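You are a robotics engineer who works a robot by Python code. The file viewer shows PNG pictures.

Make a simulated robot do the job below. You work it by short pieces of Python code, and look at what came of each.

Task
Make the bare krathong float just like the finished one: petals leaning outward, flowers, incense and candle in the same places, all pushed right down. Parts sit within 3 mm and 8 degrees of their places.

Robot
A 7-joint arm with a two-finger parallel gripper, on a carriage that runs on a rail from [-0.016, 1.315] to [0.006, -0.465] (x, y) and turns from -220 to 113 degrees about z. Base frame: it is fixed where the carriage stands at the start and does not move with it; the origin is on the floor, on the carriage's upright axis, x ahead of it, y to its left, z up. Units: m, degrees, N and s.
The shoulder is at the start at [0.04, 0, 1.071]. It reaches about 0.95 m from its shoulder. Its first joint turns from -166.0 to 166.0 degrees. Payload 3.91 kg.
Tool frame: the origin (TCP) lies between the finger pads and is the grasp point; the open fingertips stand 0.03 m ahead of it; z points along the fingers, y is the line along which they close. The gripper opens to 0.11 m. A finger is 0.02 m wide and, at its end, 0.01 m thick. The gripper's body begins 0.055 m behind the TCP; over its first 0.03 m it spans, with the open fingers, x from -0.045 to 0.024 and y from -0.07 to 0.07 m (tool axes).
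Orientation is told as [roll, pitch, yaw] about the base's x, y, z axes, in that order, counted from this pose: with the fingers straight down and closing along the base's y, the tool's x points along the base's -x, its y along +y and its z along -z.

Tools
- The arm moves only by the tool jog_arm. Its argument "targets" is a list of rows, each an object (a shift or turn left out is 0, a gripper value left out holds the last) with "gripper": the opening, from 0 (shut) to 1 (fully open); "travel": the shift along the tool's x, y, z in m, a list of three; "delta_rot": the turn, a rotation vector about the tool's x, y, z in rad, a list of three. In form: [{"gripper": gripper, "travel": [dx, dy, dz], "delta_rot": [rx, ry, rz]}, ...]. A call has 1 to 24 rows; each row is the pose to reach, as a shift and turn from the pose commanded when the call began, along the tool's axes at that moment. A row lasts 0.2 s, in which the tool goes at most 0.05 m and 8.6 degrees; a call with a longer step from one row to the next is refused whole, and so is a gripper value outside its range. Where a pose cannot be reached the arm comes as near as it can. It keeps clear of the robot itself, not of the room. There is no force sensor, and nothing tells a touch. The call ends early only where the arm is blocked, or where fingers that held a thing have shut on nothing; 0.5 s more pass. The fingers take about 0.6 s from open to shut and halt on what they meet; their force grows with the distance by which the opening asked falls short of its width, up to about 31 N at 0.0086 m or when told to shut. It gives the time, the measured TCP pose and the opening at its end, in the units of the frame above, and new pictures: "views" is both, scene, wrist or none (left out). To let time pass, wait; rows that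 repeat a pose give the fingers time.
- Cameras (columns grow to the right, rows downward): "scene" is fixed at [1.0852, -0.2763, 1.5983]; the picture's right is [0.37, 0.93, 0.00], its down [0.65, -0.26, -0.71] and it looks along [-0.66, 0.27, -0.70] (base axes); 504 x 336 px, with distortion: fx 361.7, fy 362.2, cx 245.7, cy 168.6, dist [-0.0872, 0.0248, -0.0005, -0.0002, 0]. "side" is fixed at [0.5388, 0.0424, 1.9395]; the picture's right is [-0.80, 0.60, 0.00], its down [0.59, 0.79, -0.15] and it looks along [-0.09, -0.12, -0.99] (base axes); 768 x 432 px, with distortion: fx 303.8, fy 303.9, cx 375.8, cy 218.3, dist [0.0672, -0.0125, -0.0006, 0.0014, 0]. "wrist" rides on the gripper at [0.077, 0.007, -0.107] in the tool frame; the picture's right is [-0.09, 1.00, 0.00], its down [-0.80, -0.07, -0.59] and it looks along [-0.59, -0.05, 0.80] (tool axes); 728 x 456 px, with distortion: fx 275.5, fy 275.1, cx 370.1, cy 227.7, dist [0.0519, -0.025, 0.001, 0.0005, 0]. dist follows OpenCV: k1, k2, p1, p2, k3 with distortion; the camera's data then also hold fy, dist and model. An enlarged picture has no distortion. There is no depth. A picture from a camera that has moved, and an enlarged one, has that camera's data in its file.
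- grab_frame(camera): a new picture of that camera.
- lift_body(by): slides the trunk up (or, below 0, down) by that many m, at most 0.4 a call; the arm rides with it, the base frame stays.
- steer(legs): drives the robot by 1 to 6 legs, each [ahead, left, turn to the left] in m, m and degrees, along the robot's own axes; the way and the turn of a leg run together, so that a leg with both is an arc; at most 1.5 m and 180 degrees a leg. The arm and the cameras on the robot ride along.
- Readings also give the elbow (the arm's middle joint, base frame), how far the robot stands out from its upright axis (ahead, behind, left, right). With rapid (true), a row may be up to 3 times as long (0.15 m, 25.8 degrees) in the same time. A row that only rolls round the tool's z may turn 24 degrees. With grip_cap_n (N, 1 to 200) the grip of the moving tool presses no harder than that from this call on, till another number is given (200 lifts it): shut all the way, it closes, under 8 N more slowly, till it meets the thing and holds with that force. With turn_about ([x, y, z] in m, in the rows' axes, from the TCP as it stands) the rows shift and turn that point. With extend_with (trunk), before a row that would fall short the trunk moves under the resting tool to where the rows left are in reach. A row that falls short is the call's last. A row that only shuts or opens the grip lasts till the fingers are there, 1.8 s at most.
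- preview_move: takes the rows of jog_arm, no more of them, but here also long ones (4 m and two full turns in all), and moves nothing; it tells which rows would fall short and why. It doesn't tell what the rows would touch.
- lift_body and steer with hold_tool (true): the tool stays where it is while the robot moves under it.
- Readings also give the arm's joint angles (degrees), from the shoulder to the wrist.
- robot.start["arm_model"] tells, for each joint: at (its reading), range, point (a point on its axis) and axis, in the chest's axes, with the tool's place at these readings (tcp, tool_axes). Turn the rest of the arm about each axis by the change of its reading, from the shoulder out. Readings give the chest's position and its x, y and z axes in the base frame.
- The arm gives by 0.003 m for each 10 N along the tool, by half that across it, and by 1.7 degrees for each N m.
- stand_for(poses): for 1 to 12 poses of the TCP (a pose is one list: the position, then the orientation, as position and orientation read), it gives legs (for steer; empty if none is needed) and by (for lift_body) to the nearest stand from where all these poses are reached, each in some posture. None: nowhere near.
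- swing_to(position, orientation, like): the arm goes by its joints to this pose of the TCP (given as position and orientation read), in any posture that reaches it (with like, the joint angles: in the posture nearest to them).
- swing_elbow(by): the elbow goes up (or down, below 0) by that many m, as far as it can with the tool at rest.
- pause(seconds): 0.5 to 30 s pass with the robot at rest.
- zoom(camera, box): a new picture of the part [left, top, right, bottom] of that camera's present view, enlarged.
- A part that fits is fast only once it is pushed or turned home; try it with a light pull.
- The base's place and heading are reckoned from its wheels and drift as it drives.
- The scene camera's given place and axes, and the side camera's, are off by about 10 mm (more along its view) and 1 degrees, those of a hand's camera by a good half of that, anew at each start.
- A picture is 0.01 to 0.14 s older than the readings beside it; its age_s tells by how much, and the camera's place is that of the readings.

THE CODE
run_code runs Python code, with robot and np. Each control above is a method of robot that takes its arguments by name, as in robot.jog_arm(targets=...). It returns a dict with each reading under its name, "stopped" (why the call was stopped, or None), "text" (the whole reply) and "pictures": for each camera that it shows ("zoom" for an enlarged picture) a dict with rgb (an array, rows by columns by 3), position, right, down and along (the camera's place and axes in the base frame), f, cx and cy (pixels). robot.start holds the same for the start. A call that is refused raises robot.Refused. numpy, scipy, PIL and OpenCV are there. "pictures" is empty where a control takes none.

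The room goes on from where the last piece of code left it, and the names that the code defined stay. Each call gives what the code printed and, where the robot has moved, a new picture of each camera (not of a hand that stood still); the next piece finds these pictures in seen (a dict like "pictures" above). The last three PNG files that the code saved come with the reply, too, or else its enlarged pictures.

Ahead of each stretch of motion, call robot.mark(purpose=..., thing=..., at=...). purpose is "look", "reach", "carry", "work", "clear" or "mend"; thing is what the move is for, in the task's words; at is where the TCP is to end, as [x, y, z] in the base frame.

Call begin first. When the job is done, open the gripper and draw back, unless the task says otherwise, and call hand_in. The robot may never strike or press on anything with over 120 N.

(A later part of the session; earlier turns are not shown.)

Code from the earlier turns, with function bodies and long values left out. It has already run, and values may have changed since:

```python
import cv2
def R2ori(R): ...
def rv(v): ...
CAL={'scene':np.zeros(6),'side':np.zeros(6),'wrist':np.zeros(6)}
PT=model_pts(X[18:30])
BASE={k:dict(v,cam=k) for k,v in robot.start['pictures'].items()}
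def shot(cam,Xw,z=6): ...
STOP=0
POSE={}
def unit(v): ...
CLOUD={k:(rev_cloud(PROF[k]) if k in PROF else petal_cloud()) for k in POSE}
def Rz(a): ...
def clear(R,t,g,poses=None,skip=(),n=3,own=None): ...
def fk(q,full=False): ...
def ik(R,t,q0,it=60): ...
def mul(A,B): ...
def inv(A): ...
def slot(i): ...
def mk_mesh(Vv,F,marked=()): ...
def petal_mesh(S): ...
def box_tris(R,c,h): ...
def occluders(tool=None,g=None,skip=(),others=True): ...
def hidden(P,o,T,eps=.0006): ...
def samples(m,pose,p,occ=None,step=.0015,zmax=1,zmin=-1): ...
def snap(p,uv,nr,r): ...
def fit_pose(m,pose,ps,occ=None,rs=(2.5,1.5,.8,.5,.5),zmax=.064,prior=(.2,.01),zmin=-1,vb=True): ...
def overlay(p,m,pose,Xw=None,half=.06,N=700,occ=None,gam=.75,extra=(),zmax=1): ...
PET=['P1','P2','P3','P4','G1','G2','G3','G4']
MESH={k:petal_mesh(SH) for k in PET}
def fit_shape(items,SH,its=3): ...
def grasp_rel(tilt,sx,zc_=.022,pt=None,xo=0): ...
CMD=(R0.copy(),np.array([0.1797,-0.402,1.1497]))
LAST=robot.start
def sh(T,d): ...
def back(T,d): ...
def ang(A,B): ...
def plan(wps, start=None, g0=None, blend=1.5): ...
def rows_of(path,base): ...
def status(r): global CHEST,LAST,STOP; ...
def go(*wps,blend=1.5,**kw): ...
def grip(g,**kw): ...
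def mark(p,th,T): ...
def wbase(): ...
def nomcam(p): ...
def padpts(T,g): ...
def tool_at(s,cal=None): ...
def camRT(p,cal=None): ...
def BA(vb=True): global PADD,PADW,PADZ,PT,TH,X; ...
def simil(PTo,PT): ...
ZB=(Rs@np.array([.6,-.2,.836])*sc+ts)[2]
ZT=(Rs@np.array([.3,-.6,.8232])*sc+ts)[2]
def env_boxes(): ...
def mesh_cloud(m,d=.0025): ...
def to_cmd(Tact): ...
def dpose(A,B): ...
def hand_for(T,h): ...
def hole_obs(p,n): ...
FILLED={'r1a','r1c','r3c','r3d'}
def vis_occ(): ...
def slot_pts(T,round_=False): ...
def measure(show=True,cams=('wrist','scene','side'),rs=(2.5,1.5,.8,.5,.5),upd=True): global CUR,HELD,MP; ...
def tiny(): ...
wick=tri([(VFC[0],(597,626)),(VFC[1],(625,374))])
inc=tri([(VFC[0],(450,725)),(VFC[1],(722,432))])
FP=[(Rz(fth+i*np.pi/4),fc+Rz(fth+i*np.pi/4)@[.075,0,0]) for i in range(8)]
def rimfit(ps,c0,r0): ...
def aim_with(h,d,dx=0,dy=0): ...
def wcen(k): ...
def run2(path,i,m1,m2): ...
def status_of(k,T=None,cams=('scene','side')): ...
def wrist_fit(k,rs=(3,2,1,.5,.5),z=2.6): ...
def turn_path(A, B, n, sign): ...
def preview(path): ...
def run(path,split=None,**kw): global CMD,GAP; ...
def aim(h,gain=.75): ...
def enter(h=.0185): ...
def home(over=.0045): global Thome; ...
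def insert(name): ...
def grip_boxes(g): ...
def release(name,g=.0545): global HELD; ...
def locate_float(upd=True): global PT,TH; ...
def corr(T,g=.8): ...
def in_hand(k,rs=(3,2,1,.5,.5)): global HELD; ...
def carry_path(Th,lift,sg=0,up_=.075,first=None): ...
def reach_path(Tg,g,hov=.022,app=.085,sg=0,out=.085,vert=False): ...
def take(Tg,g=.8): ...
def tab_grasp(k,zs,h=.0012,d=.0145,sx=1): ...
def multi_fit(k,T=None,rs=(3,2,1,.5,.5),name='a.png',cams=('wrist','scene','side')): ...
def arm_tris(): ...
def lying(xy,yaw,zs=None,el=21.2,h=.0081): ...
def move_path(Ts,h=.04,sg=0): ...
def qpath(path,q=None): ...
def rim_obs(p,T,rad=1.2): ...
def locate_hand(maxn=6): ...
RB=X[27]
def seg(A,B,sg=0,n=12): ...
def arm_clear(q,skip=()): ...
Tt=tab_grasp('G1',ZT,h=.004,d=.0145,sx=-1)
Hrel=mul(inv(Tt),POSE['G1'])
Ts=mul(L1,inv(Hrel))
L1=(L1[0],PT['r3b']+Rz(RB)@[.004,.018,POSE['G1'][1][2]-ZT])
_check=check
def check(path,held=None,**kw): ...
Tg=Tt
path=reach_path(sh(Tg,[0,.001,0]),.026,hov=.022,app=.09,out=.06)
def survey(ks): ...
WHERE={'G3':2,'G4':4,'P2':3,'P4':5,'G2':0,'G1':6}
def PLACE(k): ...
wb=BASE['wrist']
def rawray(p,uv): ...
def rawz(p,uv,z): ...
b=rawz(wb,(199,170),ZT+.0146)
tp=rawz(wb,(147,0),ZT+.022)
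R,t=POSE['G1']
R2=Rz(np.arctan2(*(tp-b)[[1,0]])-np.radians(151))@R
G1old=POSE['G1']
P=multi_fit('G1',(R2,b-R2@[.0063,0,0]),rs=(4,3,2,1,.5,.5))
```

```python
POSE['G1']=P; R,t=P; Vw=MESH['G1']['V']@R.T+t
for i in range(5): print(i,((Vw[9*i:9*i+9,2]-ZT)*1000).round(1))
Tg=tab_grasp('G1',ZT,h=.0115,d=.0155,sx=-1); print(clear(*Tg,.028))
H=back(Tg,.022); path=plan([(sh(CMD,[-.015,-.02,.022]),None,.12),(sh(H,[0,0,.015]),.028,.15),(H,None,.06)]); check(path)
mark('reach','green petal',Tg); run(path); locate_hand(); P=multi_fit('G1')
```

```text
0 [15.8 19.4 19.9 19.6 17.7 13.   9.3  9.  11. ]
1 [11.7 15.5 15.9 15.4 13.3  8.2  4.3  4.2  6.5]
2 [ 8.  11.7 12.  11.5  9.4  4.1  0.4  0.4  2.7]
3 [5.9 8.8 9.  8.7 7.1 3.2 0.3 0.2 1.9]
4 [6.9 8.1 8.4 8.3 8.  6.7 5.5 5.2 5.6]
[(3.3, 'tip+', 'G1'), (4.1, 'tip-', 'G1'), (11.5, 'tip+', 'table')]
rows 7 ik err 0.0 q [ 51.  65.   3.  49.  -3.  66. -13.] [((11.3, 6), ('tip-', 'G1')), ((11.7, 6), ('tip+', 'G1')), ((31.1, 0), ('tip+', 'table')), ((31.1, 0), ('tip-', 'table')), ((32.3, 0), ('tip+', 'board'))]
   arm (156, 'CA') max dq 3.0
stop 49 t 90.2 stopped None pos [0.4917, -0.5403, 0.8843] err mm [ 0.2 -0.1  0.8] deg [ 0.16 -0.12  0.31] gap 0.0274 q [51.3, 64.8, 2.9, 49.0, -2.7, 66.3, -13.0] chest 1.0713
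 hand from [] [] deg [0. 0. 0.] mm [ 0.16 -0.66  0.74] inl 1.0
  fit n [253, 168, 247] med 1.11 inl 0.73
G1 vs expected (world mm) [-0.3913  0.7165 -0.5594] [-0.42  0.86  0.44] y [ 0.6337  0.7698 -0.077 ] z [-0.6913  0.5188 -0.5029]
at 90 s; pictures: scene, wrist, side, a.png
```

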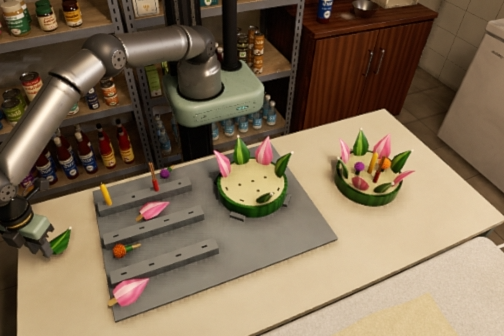

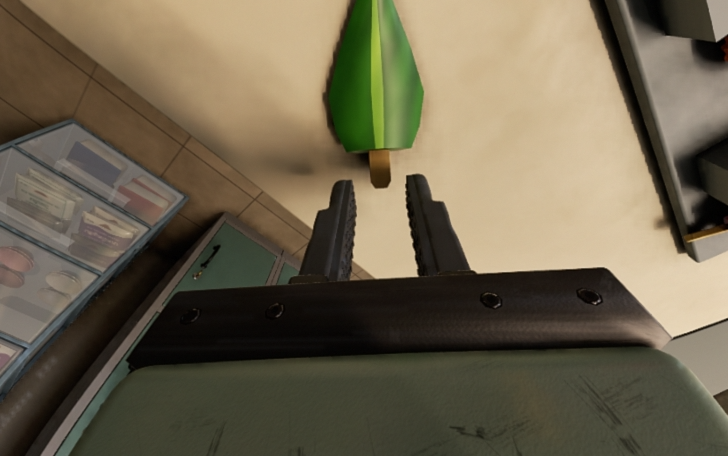

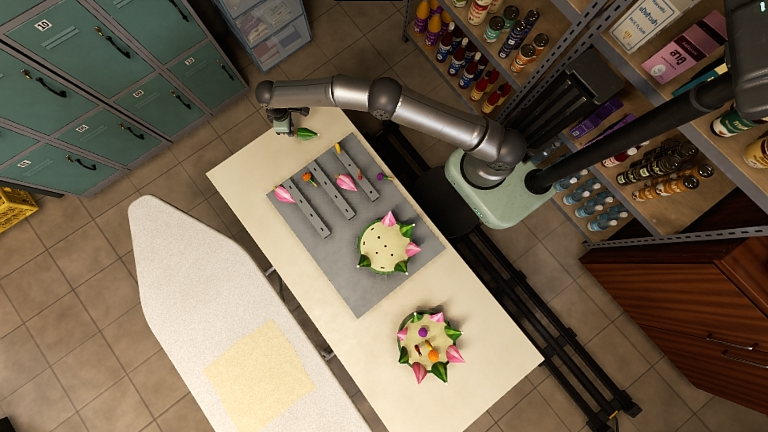

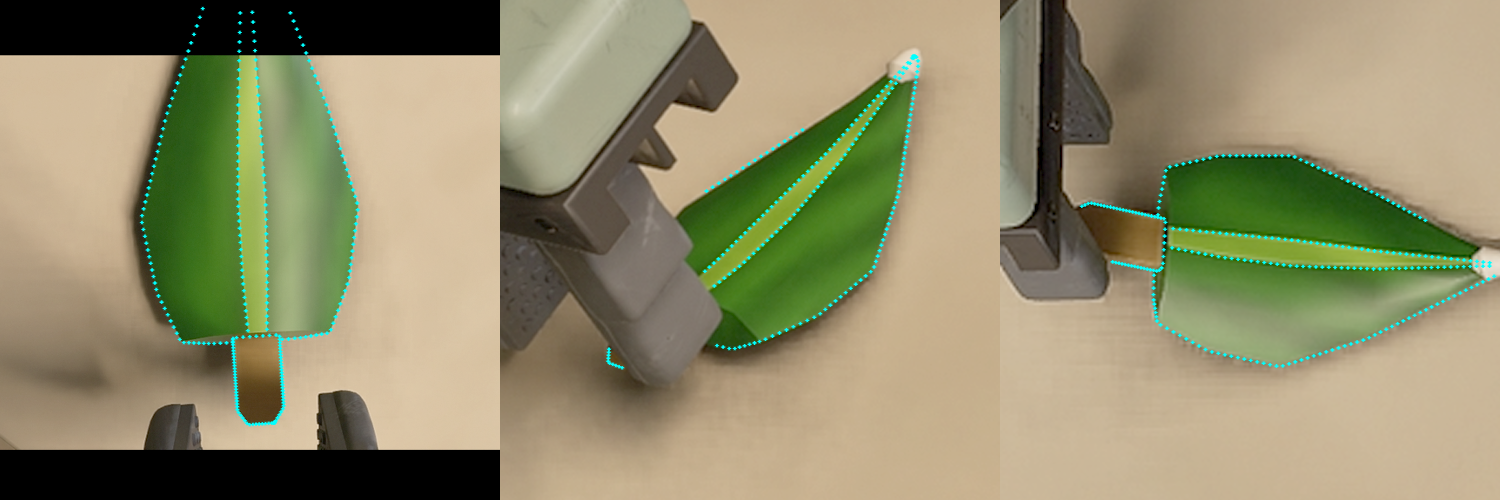

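```python
P=multi_fit('G1',cams=('scene','side')); POSE['G1']=P; REST=P
def hand_from(k):
    Pw,_=wrist_fit(k); c=np.array([.005,0,.02]); d=(POSE[k][1]+POSE[k][0]@c)-(Pw[1]+Pw[0]@c); CAL[STOP]=CAL[STOP]+np.r_[0,0,0,d]; print(' hand mm',CAL[STOP][3:]*1000)
hand_from('G1')
Tg=tab_grasp('G1',ZT,h=.0115,d=.015,sx=-1); take(Tg)
locate_hand(); P=multi_fit('G1',cams=('scene','side')); POSE['G1']=P; hand_from('G1'); HELD=('G1',mul(inv(tool_at(STOP)),P))
R,t=REST; yw=np.arctan2(R[1,2],R[0,2]); R1=Rz(np.pi/2+RB-yw)@R; zmin=(MESH['G1']['V']@R1.T)[:,2].min()
L1=(R1,PT['r3b']+Rz(RB)@[-.0025,.008,-zmin]); print(((MESH['G1']['V']@R1.T+L1[1]-PT['r3b'])[[24,25,33,34,18,23]]*1000).round(1))
Ts=mul(L1,inv(HELD[1])); print(R2ori(Ts[0]))
GREL=grasp_rel(-68,1,.021); print(clear(*mul(L1,GREL),.064,skip=['G1'],n=6),clear(*mul(slot(6),GREL),.055,skip=['G1'],n=6))
A=sh(CMD,[0,0,.075]); path=plan([(A,None,.12)]+[(T,None,.2) for T in turn_path(A,sh(Ts,[0,0,.035]),4,0)]+[(sh(Ts,[0,0,.005]),None,.07)]); check(path,HELD,gap=.012)
```

```text
fit n [167, 247] med 0.44 inl 0.93
G1 vs expected (world mm) [-0.4346  0.172  -0.9977] [-0.26  0.13  0.08] y [ 0.6295  0.7736 -0.0729] z [-0.6886  0.5119 -0.5136]
  fit n [250] med 0.33 inl 0.92
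G1 wrist vs model [ 0.1612  0.4822 -0.0888] [-0.04  1.55  0.39]
 hand mm [ 0.0606 -1.3117  0.2988]
stop 50 t 91.6 stopped None pos [0.4924, -0.5385, 0.8616] err mm [1.8 0.3 0.4] deg [ 0.16 -0.12  0.13] gap 0.011 q [51.2, 66.1, 2.7, 50.0, -2.6, 64.0, -12.5] chest 1.0713
 hand from [] [] deg [0. 0. 0.] mm [ 1.63 -0.35  0.33] inl 1.0
  fit n [103, 220] med 0.37 inl 0.93
G1 vs expected (world mm) [ 0.195   0.2098 -0.0631] [ 0.27  0.24 -0.19] y [ 0.6251  0.7772 -0.0725] z [-0.6931  0.5098 -0.5096]
  fit n [184] med 1.46 inl 0.59
G1 wrist vs model [-0.627   1.7956  5.3666] [ 1.56 -2.83  4.23]
 hand mm [ 2.188  -1.7259 -4.099 ]
[[ 13.   32.5   0.1]
 [ -2.8  32.3   0.1]
 [  8.8  53.5   0.1]
 [ -2.1  53.3   0. ]
 [-28.2  36.6   7.7]
 [ 23.7  34.9   3.9]]
[ -0.0314  -0.2654 -89.7419]
[(13.0, 'tip+', 'rack3'), (14.4, 'tip+', 'board'), (15.9, 'fin+', 'rack3'), (18.1, 'tip-', 'rack3'), (18.2, 'cam', 'board'), (19.8, 'tip-', 'board')] [(1.2, 'tip-', 'P4'), (15.4, 'tip+', 'float'), (15.4, 'tip-', 'float'), (19.1, 'fin-', 'P4'), (27.8, 'fin+', 'float'), (27.8, 'fin-', 'float')]
rows 14 ik err 0.0 q [24. 54. -8. 68.  7. 58. 57.] [((12.9, 13), ('tip+', 'rack3')), ((12.9, 13), ('tip-', 'rack3')), ((18.7, 0), ('tip+', 'table')), ((18.7, 0), ('tip-', 'table')), ((30.7, 13), ('tip+', 'P3'))]
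   arm (151, 'CA') max dq 10.0
at 92 s; pictures: scene, wrist, side, a.png
```

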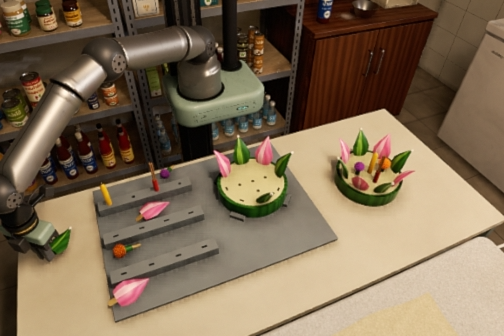

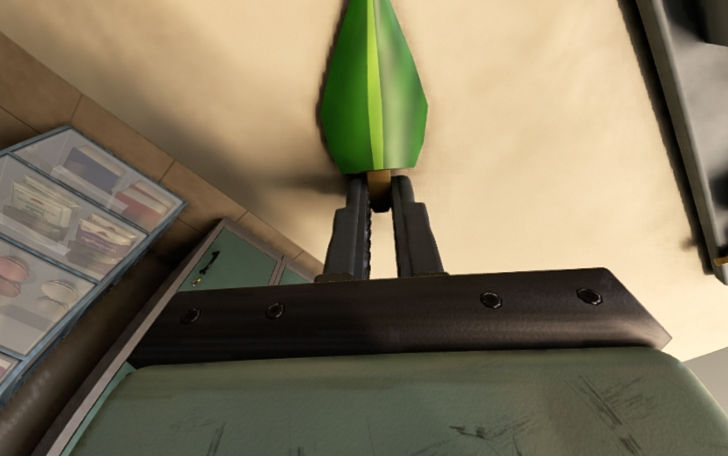

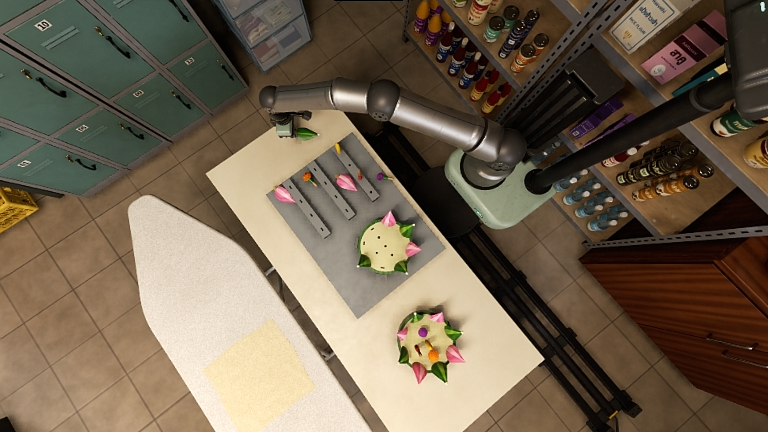

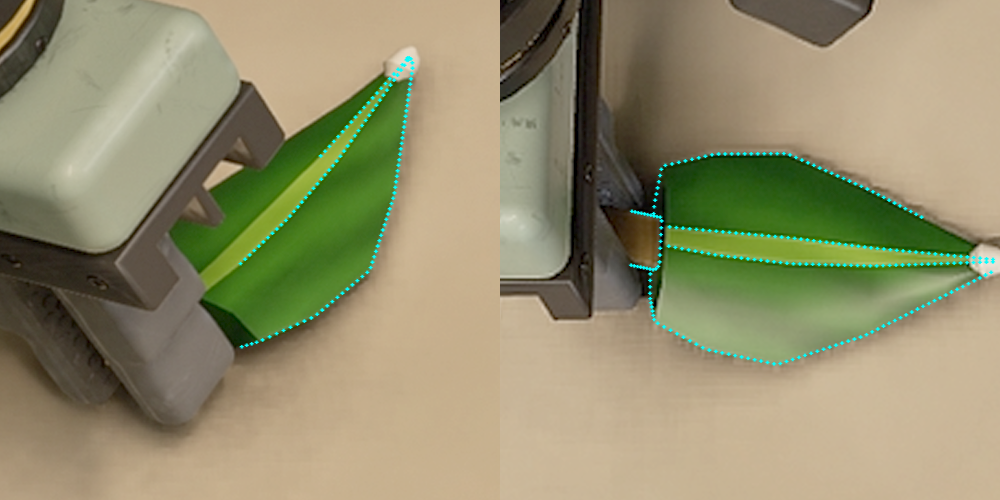

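```python
CAL[STOP]=np.array([0,0,0,.0008,-.0012,.0003]); HELD=('G1',mul(inv(tool_at(STOP)),P)); Ts=mul(L1,inv(HELD[1]))
A=sh(CMD,[0,0,.075]); path=plan([(A,None,.12)]+[(T,None,.18) for T in turn_path(A,sh(Ts,[0,0,.035]),4,0)]+[(sh(Ts,[0,.001,.005]),None,.06)])
mark('carry','green petal',Ts); run(path); locate_hand(); P=multi_fit('G1',mul(tool_at(STOP),HELD[1])); print(dpose(P,L1),(P[1]-L1[1])*1000)
```

```text
stop 51 t 94.9 stopped None pos [0.6171, -0.3095, 0.9056] err mm [ 1.2 -1.1  0. ] deg [0.06 0.27 0.04] gap 0.011 q [24.2, 53.8, -7.1, 68.2, 6.2, 58.4, 58.1] chest 1.071
 hand from ['r3a', 'r2b', 'r2a', 'r2c', 'r1b'] [] deg [-0.04  0.25 -0.14] mm [-0.14 -1.94 -1.02] inl 1.0
  fit n [224, 176, 214] med 0.43 inl 0.93
G1 vs expected (world mm) [ 0.0268 -0.7083  0.832 ] [0.1  0.13 0.18] y [ 0.9961 -0.0362 -0.0808] z [-0.0103  0.8589 -0.512 ]
(array([ 3.23, -0.49, -3.89]), array([0.11, 0.1 , 0.46])) [-0.1942 -1.6662  4.8009]
at 95 s; pictures: scene, wrist, side, a.png
```

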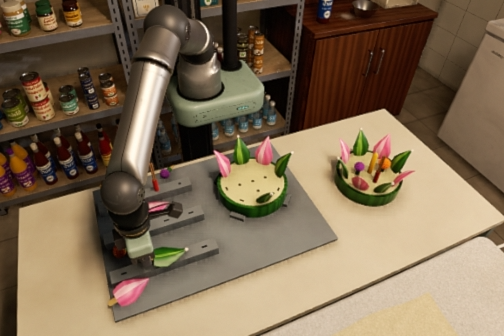

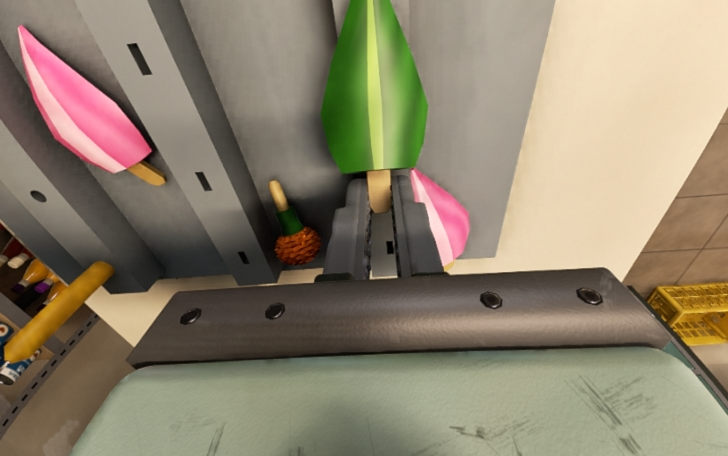

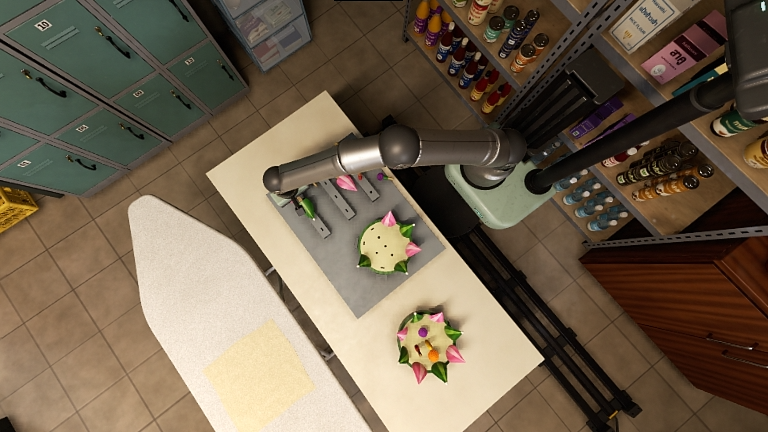

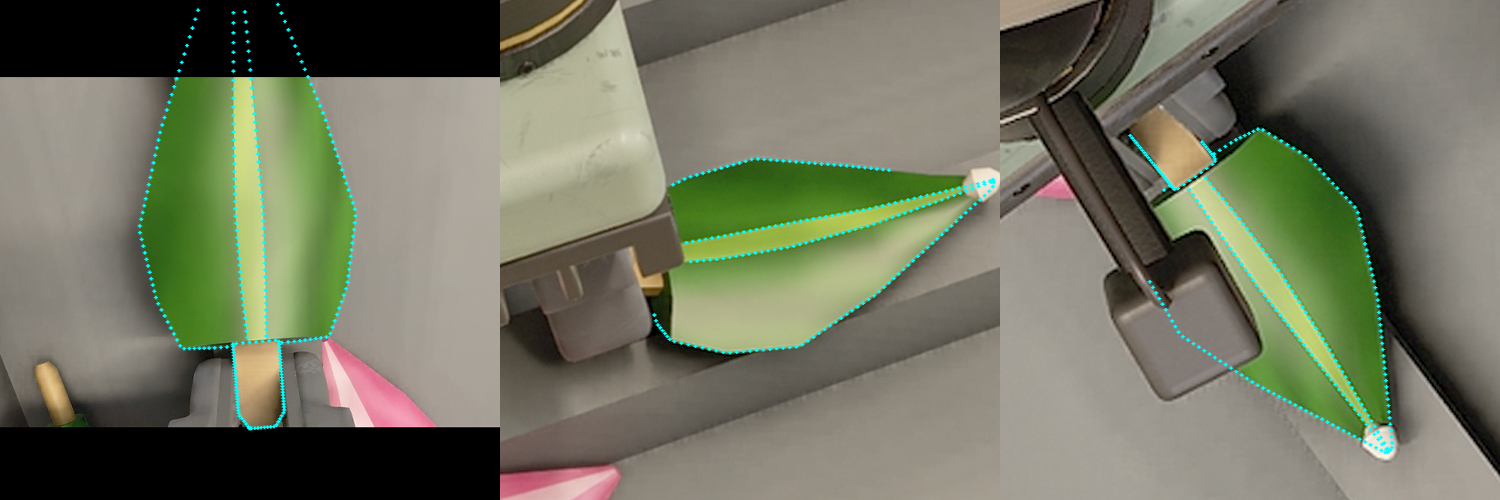

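```python
POSE['G1']=sh(P,[0,0,-.0048]); Ts=sh(CMD,[0,0,-.0052])
run(plan([(Ts,None,.02)],blend=.4)+[(Ts[0],Ts[1],.068)]); HELD=None
P=multi_fit('G1',cams=('scene','side'),name='b.png'); POSE['G1']=P
Tg=mul(P,GREL); H=back(Tg,.012)
path=plan([(sh(turn_path(CMD,H,2,0)[0],[0,0,.012]),None,.1),(H,.066,.1)]); check(path)
assert np.linalg.norm(P[1]-L1[1])<.005
mark('reach','green petal',Tg); run(path); locate_hand(); P=multi_fit('G1')
```

```text
stop 52 t 96.0 stopped None pos [0.6159, -0.3086, 0.8999] err mm [-0.  -0.2 -0.5] deg [-0.13  0.07 -0.16] gap 0.0678 q [24.2, 54.1, -7.1, 68.5, 6.3, 57.8, 58.0] chest 1.071
  fit n [171, 222] med 0.38 inl 0.95
G1 vs expected (world mm) [ 0.0458  0.0704 -0.26  ] [-0.16  0.04 -0.51] y [ 0.9968 -0.0341 -0.0717] z [-0.0074  0.8592 -0.5116]
rows 8 ik err 0.0 q [-19.  65. -43.  84. -22.  43. 103.] [((7.2, 5), ('tip+', 'G1')), ((7.2, 6), ('tip-', 'G1')), ((14.7, 7), ('tip+', 'rack3')), ((19.2, 7), ('tip-', 'rack3'))]
   arm (58, 'G2') max dq 8.0
stop 53 t 98.1 stopped None pos [0.6187, -0.2421, 0.8849] err mm [ 0.3 -0.6  1.2] deg [-0.15  0.12 -0.21] gap 0.0678 q [-19.6, 65.3, -44.0, 83.6, -20.7, 43.1, 102.3] chest 1.071
 hand from ['r3d', 'r2c', 'r2b', 'r2a', 'r1b'] [] deg [ 0.22 -0.21 -0.16] mm [ 0.08 -1.86  1.85] inl 1.0
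  fit n [262, 257, 229] med 0.49 inl 0.93
G1 vs expected (world mm) [-0.0771  0.0439 -0.0807] [-0.05  0.18  0.12] y [ 0.9967 -0.036  -0.073 ] z [-0.0062  0.8608 -0.509 ]
at 98 s; pictures: scene, wrist, side, b.png, a.png
```

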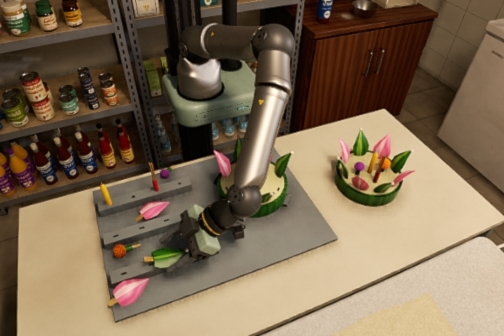

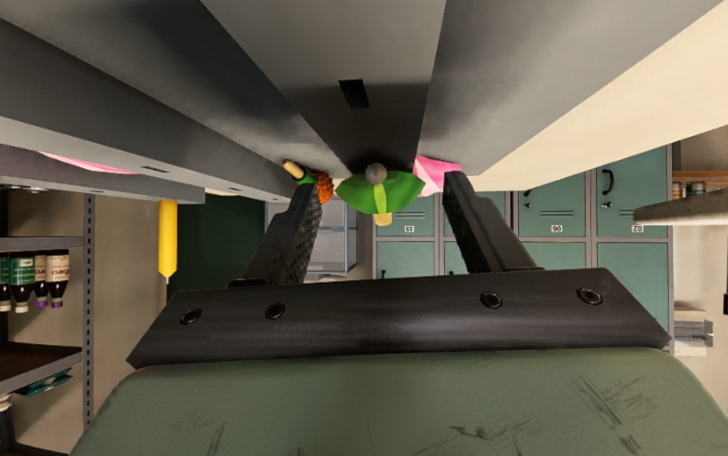

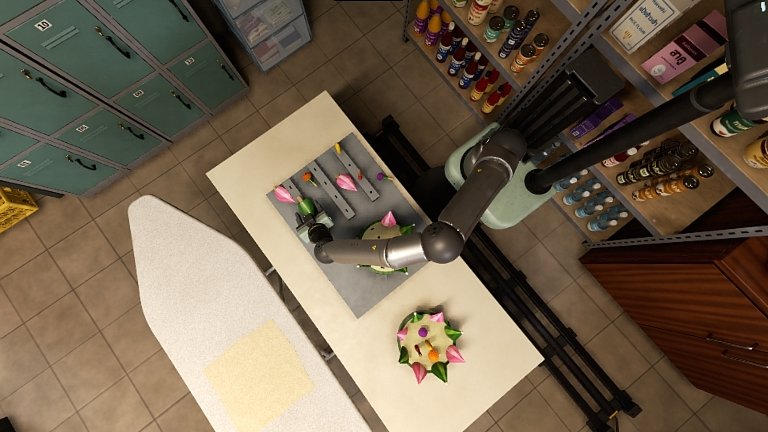

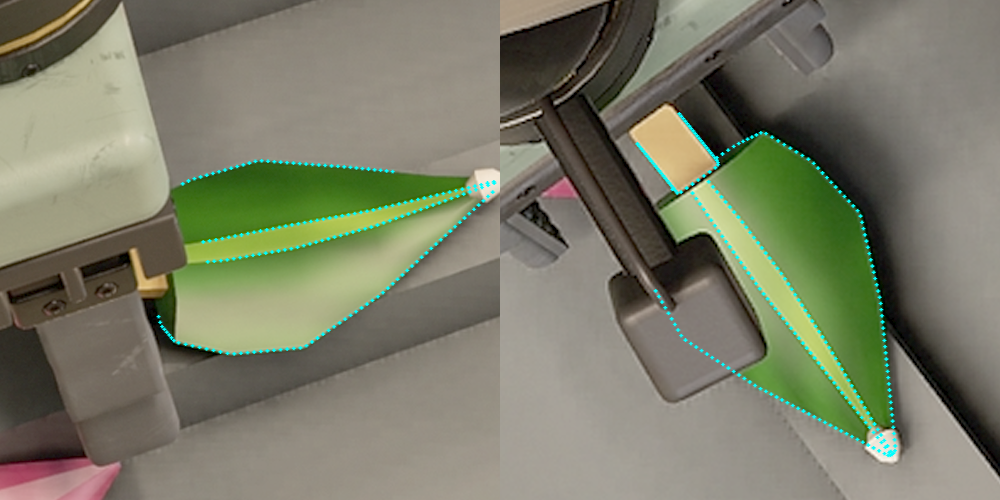

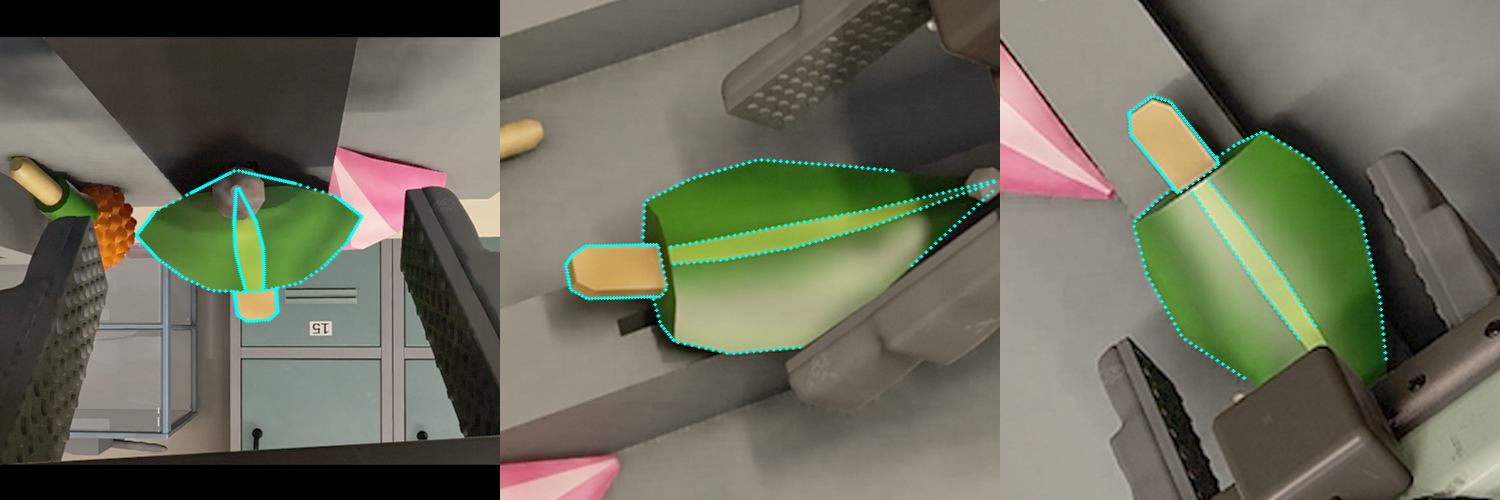

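```python
POSE['G1']=P; Tg2=corr(mul(P,GREL)); run(plan([(Tg2,.058,.04)],blend=.8)+[(Tg2[0],Tg2[1],0.)])
locate_hand(); P=multi_fit('G1'); HELD=('G1',mul(inv(tool_at(STOP)),P)); print(dpose(HELD[1],inv(GREL)))
TARGET=slot(6); Th=hand_for(TARGET,.026)
path=carry_path(Th,[0,0,.09],up_=.06); check(path,HELD,gap=.052); preview(path); print(qpath(path)[::3].round(0))
Tp=hand_for(TARGET,-.002); print(clear(*Tp,.052,skip=['G1'],n=10)); q=qpath(path+[(Tp[0],Tp[1],0)])[-1]; print(arm_clear(q,['G1']))
```

```text
stop 54 t 99.9 stopped None pos [0.6177, -0.2508, 0.8754] err mm [ 0.2 -1.3  0.4] deg [ 0.19 -0.16  0.02] gap 0.0503 q [-18.4, 66.1, -43.7, 83.4, -20.4, 41.8, 102.3] chest 1.071
 hand from ['r3d', 'r2c', 'r2b', 'r2a', 'r1b'] [] deg [ 0.13 -0.15 -0.02] mm [ 0.21 -2.23  0.43] inl 0.88
  fit n [251, 237, 198] med 0.57 inl 0.89
G1 vs expected (world mm) [0.2486 0.0656 0.059 ] [-0.18 -0.02 -0.34] y [ 0.9972 -0.0357 -0.0663] z [-0.0031  0.8605 -0.5095]
(array([ 1.45, -0.01,  0.07]), array([-0.09, -0.16, -0.22]))
rows 23 ik err 0.0 q [ 36.  47.   5. 103.  49.  84.  27.] [((6.7, 0), ('tip+', 'rack3')), ((10.3, 22), ('tip-', 'P4')), ((12.3, 0), ('fin+', 'rack3')), ((12.6, 0), ('tip-', 'rack3')), ((16.8, 0), ('fin-', 'rack3'))]
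   arm (43, 'IN') max dq 6.0
every row is in reach
[[-18.  66. -44.  83. -20.  42. 102.]
 [-19.  62. -45.  84. -21.  44. 100.]
 [-14.  48. -38.  88. -16.  48.  88.]
 [ -1.  38. -23.  91.  -1.  52.  73.]
 [ 13.  34. -12.  94.  17.  60.  57.]
 [ 25.  34.  -4.  97.  33.  71.  44.]
 [ 34.  38.   2. 101.  45.  83.  35.]
 [ 36.  45.   5. 103.  49.  85.  28.]]
[(2.3, 'tip-', 'P4'), (13.3, 'tip-', 'float'), (13.4, 'tip+', 'float'), (18.1, 'fin-', 'P4'), (25.1, 'fin-', 'float'), (25.1, 'fin+', 'float'), (27.4, 'box', 'rack2'), (32.5, 'wrist', 'IN'), (36.8, 'body', 'IN'), (45.8, 'body', 'rack1')]
(30, 'IN')
at 100 s; pictures: scene, wrist, side, a.png
```

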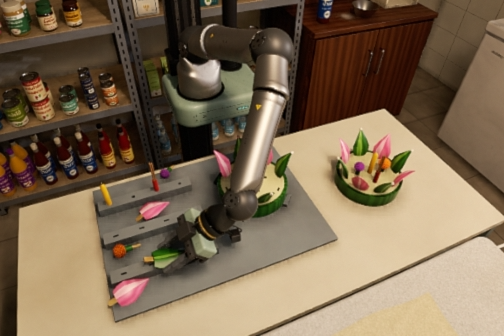

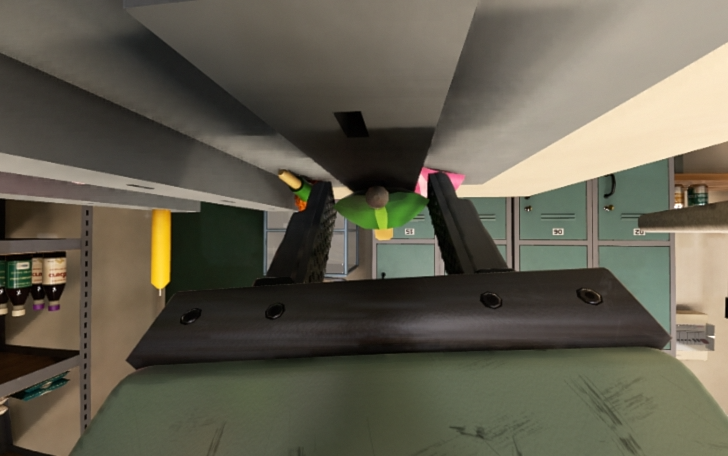

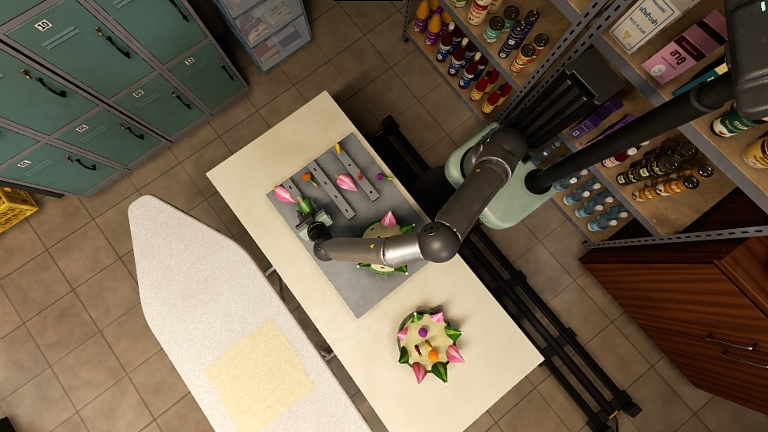

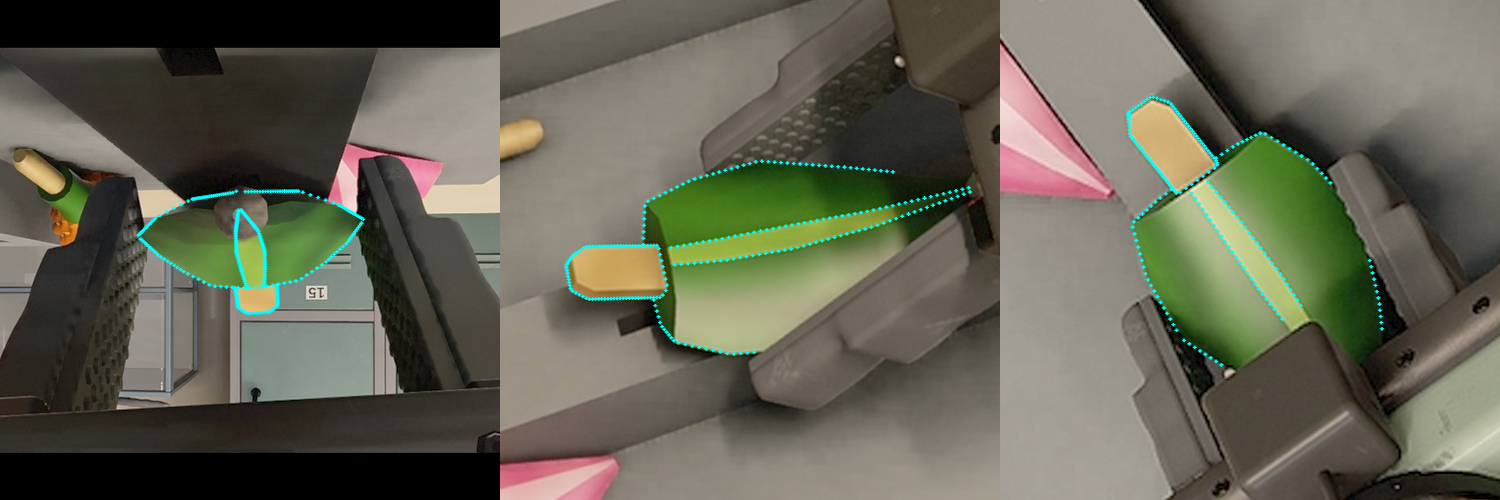

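```python
mark('carry','green petal',hand_for(TARGET,0)); run(path); locate_hand(); measure()
```

```text
stop 55 t 104.9 stopped None pos [0.4763, -0.0909, 0.9342] err mm [ 1.2 -1.2  0.2] deg [-0.06 -0.02  0.01] gap 0.0503 q [35.5, 47.2, 3.5, 102.7, 49.7, 84.4, 26.2] chest 1.071
 hand from ['c', 'hi', 'ho', 's1'] [] deg [-0.01 -0.03 -0.08] mm [ 0.19 -1.47 -0.29] inl 1.0
  fit n [221, 173, 145, 195] med 0.73 inl 0.88
 in-hand change (array([-0.13, -0.03, -0.25]), array([ 0.  , -0.04, -0.04]))
 base vs target (array([ 1.34,  0.22, 25.45]), array([ 0.04, -0.04, -0.12])) tip [1.36 0.23 3.45]
at 105 s; pictures: scene, wrist, side, a.png
```

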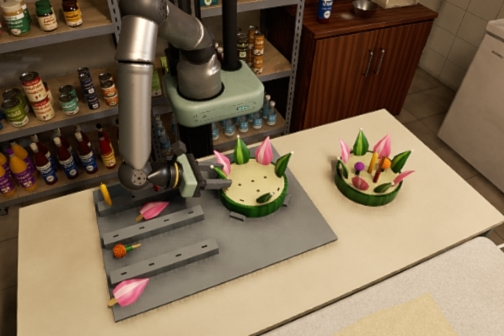

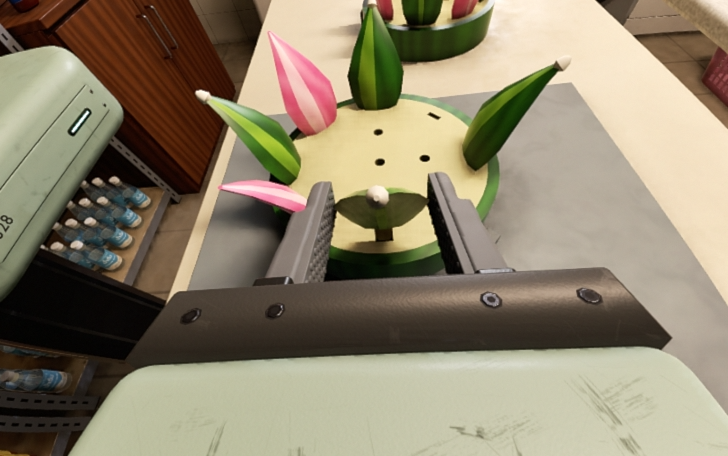

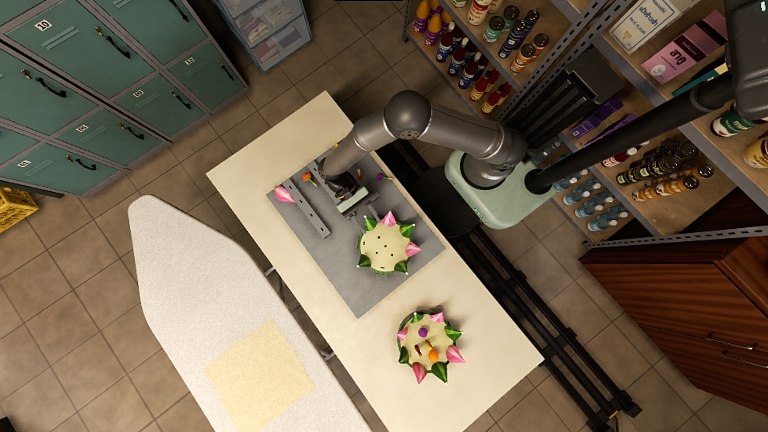

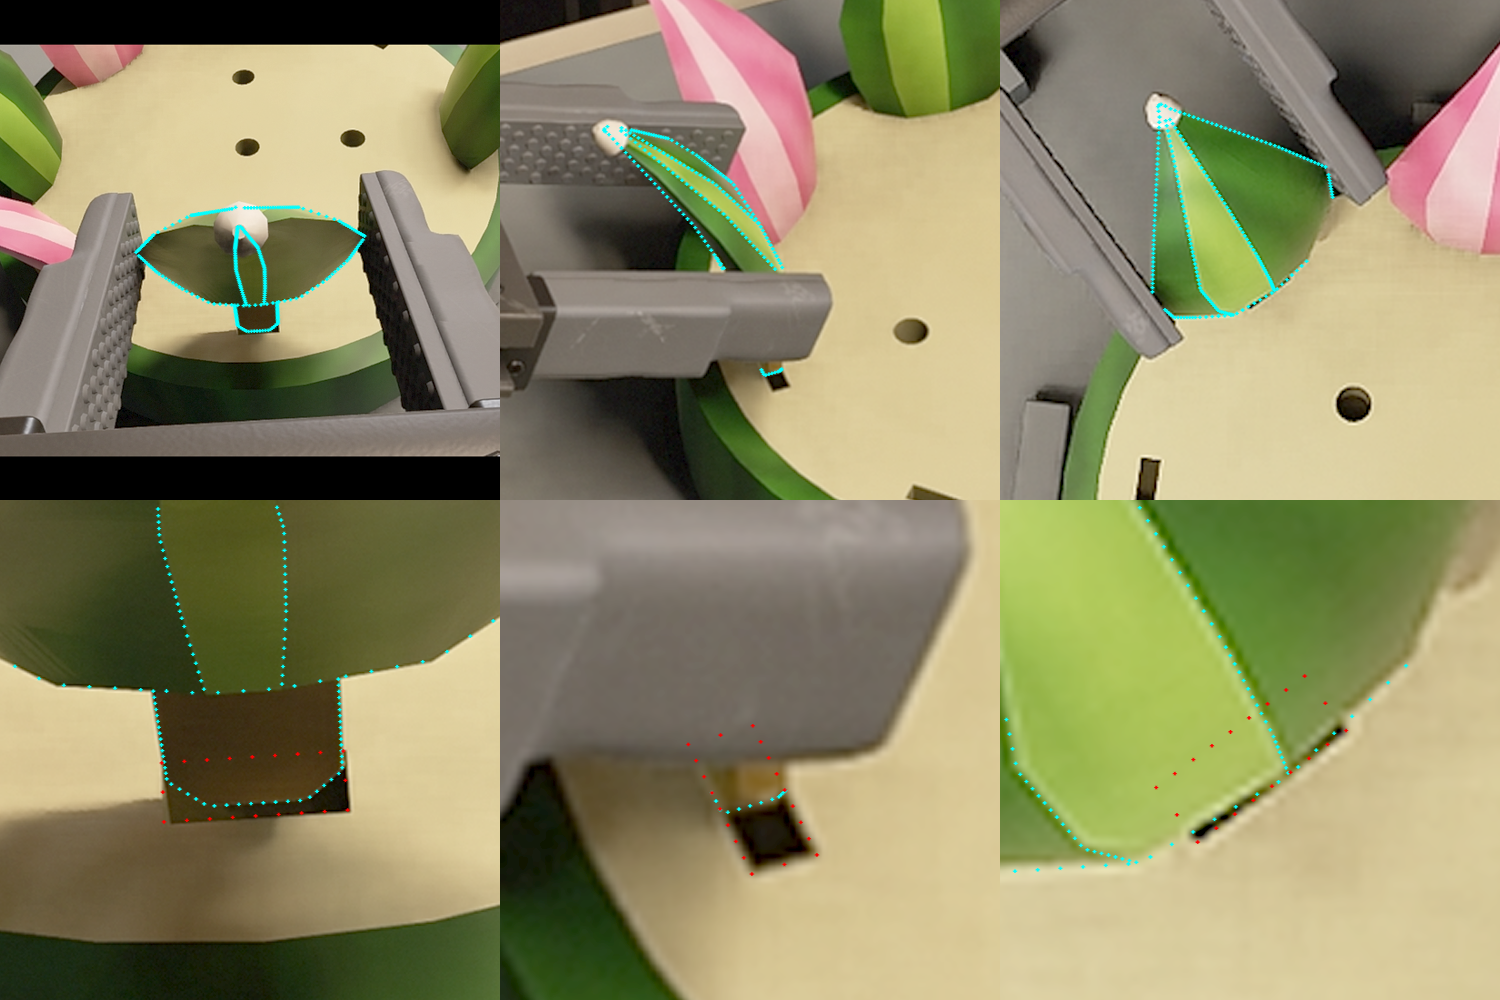

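```python
home.__defaults__=(.0025,)
insert('green petal')
```

```text
stop 56 t 105.8 stopped None pos [0.4744, -0.088, 0.9274] err mm [-0.6  0.7  0.4] deg [-0.1  -0.02 -0.12] gap 0.0503 q [35.4, 47.9, 3.6, 102.6, 49.8, 83.9, 25.8] chest 1.071
 hand from ['c', 'hi', 'ho', 's1'] [] deg [-0.02 -0.04 -0.21] mm [ 0.57 -1.29  0.38] inl 1.0
  fit n [203, 176, 132, 193] med 0.75 inl 0.87
 in-hand change (array([0.11, 0.01, 0.13]), array([-0.01,  0.  ,  0.02]))
 base vs target (array([ 0.23,  0.51, 19.3 ]), array([ 0.  , -0.01, -0.11])) tip [ 0.23  0.51 -2.7 ]
stop 57 t 106.8 stopped None pos [0.4763, -0.0888, 0.9073] err mm [ 1.5 -0.2  2.1] deg [ 0.4  -0.16 -0.2 ] gap 0.0503 q [35.5, 50.6, 3.6, 101.9, 49.9, 83.0, 24.2] chest 1.0713
 hand from ['hp', 'c', 'hi', 'ho', 's1'] [] deg [ 0.19 -0.14 -0.28] mm [ 0.45 -1.51  2.83] inl 0.94
  fit n [194, 195, 134, 195] med 0.68 inl 0.9
 in-hand change (array([-0.05,  0.06, -0.13]), array([ 0.15, -0.03, -0.05]))
 base vs target (array([ 0.16,  0.28, -0.08]), array([ 0.25,  0.18, -0.12])) tip [  0.09   0.38 -22.08]
at 107 s; pictures: scene, wrist, side, a.png
```

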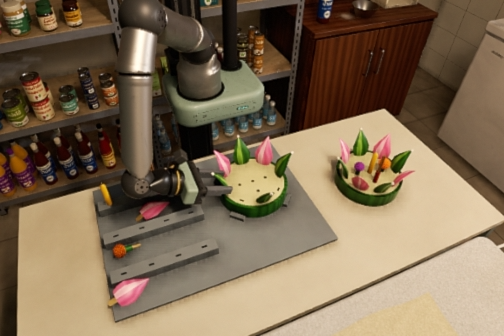

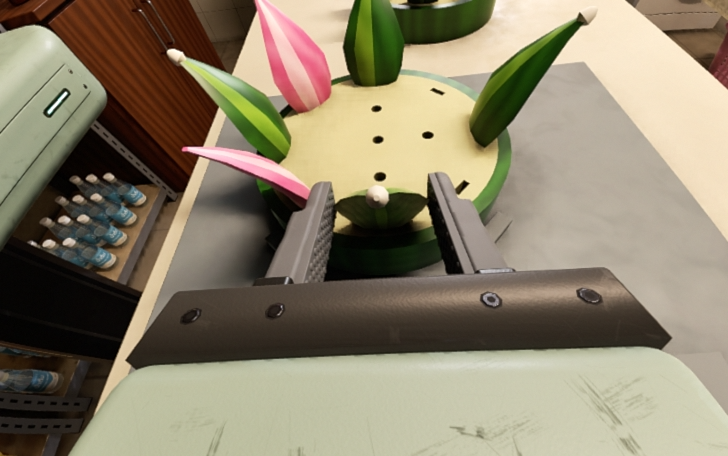

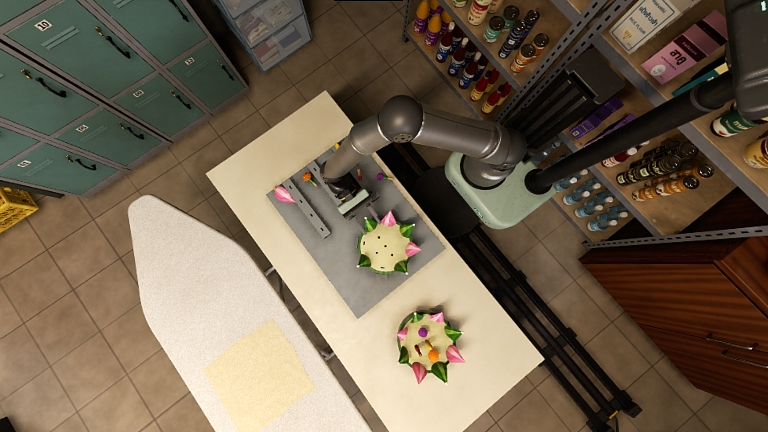

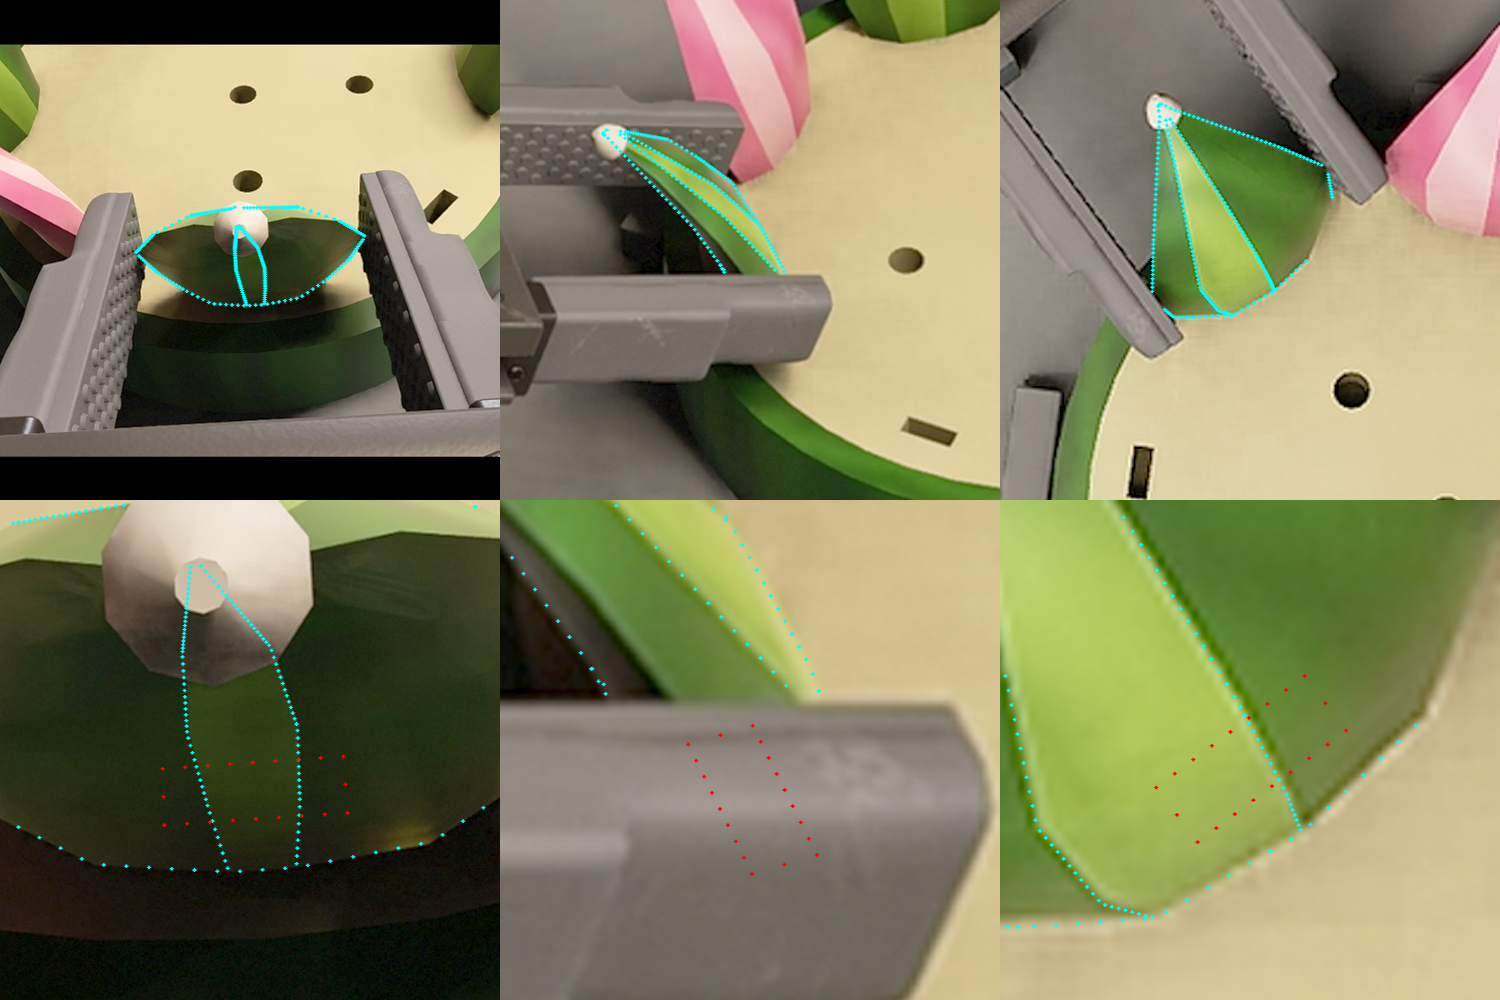

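```python
POSE['G1']=slot(6); FILLED.add('s6')
release('green petal',.056)
def roll_about(T,deg,pt=.03):
    R,t=T; c=t+R[:,2]*pt; R2=R@rv([np.radians(deg),0,0]); return R2,c-R2[:,2]*pt
T_=tab_grasp('P3',ZB,h=.0032,d=.0145)
for s in (10,-10): print(s,roll_about(T_,s,.027)[0][:,1],POSE['P3'][0][:,1])
Tg=max([roll_about(T_,s,.027) for s in(10,-10)],key=lambda T:abs(T[0][:,1]@POSE['P3'][0][:,1])); print(clear(*Tg,.021,n=5))
A=sh(back(CMD,.035),[.005,0,.075]); B=back(Tg,.10); tp=turn_path(A,B,6,1)
path=plan([(sh(back(CMD,.012),[0,0,.012]),None,.07),(A,None,.18)]+[(sh(T,[0,0,.03*np.sin(np.pi*(i+1)/6)]),g,.22) for i,(T,g) in enumerate(zip(tp,np.linspace(.056,.026,6)))]+[(back(Tg,.018),None,.1)])
check(path); preview(path); print(qpath(path)[::4].round(0))
```

```text
stop 58 t 107.5 stopped None pos [0.4759, -0.0882, 0.9065] err mm [ 1.1  0.4 -0.5] deg [-0.01  0.05 -0.24] gap 0.0554 q [35.3, 50.5, 3.6, 102.0, 49.9, 82.7, 24.4] chest 1.0708
10 [-0.977  -0.1237 -0.1736] [-0.8427 -0.258   0.4725]
-10 [-0.977  -0.1237  0.1736] [-0.8427 -0.258   0.4725]
[(-0.6, 'tip-', 'board'), (1.5, 'tip+', 'P3'), (3.9, 'tip-', 'P3'), (4.8, 'tip+', 'board'), (12.0, 'tip+', 'rack3')]
rows 33 ik err 0.0488 q [  32.   85.   11.    9.  -16.   93. -127.] [((0.6, 0), ('tip-', 'P4')), ((1.6, 0), ('tip+', 'G1')), ((2.3, 0), ('tip-', 'G1')), ((5.1, 32), ('tip+', 'P3')), ((10.4, 0), ('fin+', 'G1'))]
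   arm (33, 'IN') max dq 13.0
would fall short: row 9, 10, 11, 18, 19, 20, 21, 22, 23, 24 (row 9: joint 6 at its end (1 is at the shoulder); short by 0.005 m and 3.0 degrees; no clear posture reaches the last pose from here; it does with the tool turned by [-18.0, -24.0, 4.0] degrees about the base axes; with extend_with the robot looks for a place from which the rows are in reach)
[[  35.   50.    4.  102.   50.   83.   24.]
 [  37.   44.    3.   99.   48.   91.   31.]
 [  32.   51.    3.   73.   27.  106.   27.]
 [  30.   59.   12.   52.    0.  115.    9.]
 [  22.   63.   -3.   39.   -8.  112.  -27.]
 [  23.   63.    1.   36.  -16.   99.  -57.]
 [  27.   76.    6.   12.  -18.  101.  -93.]
 [  31.   79.   11.    9.  -17.   98. -125.]
 [  32.   84.   11.    9.  -17.   94. -127.]]
at 108 s; pictures: scene, wrist, side
```

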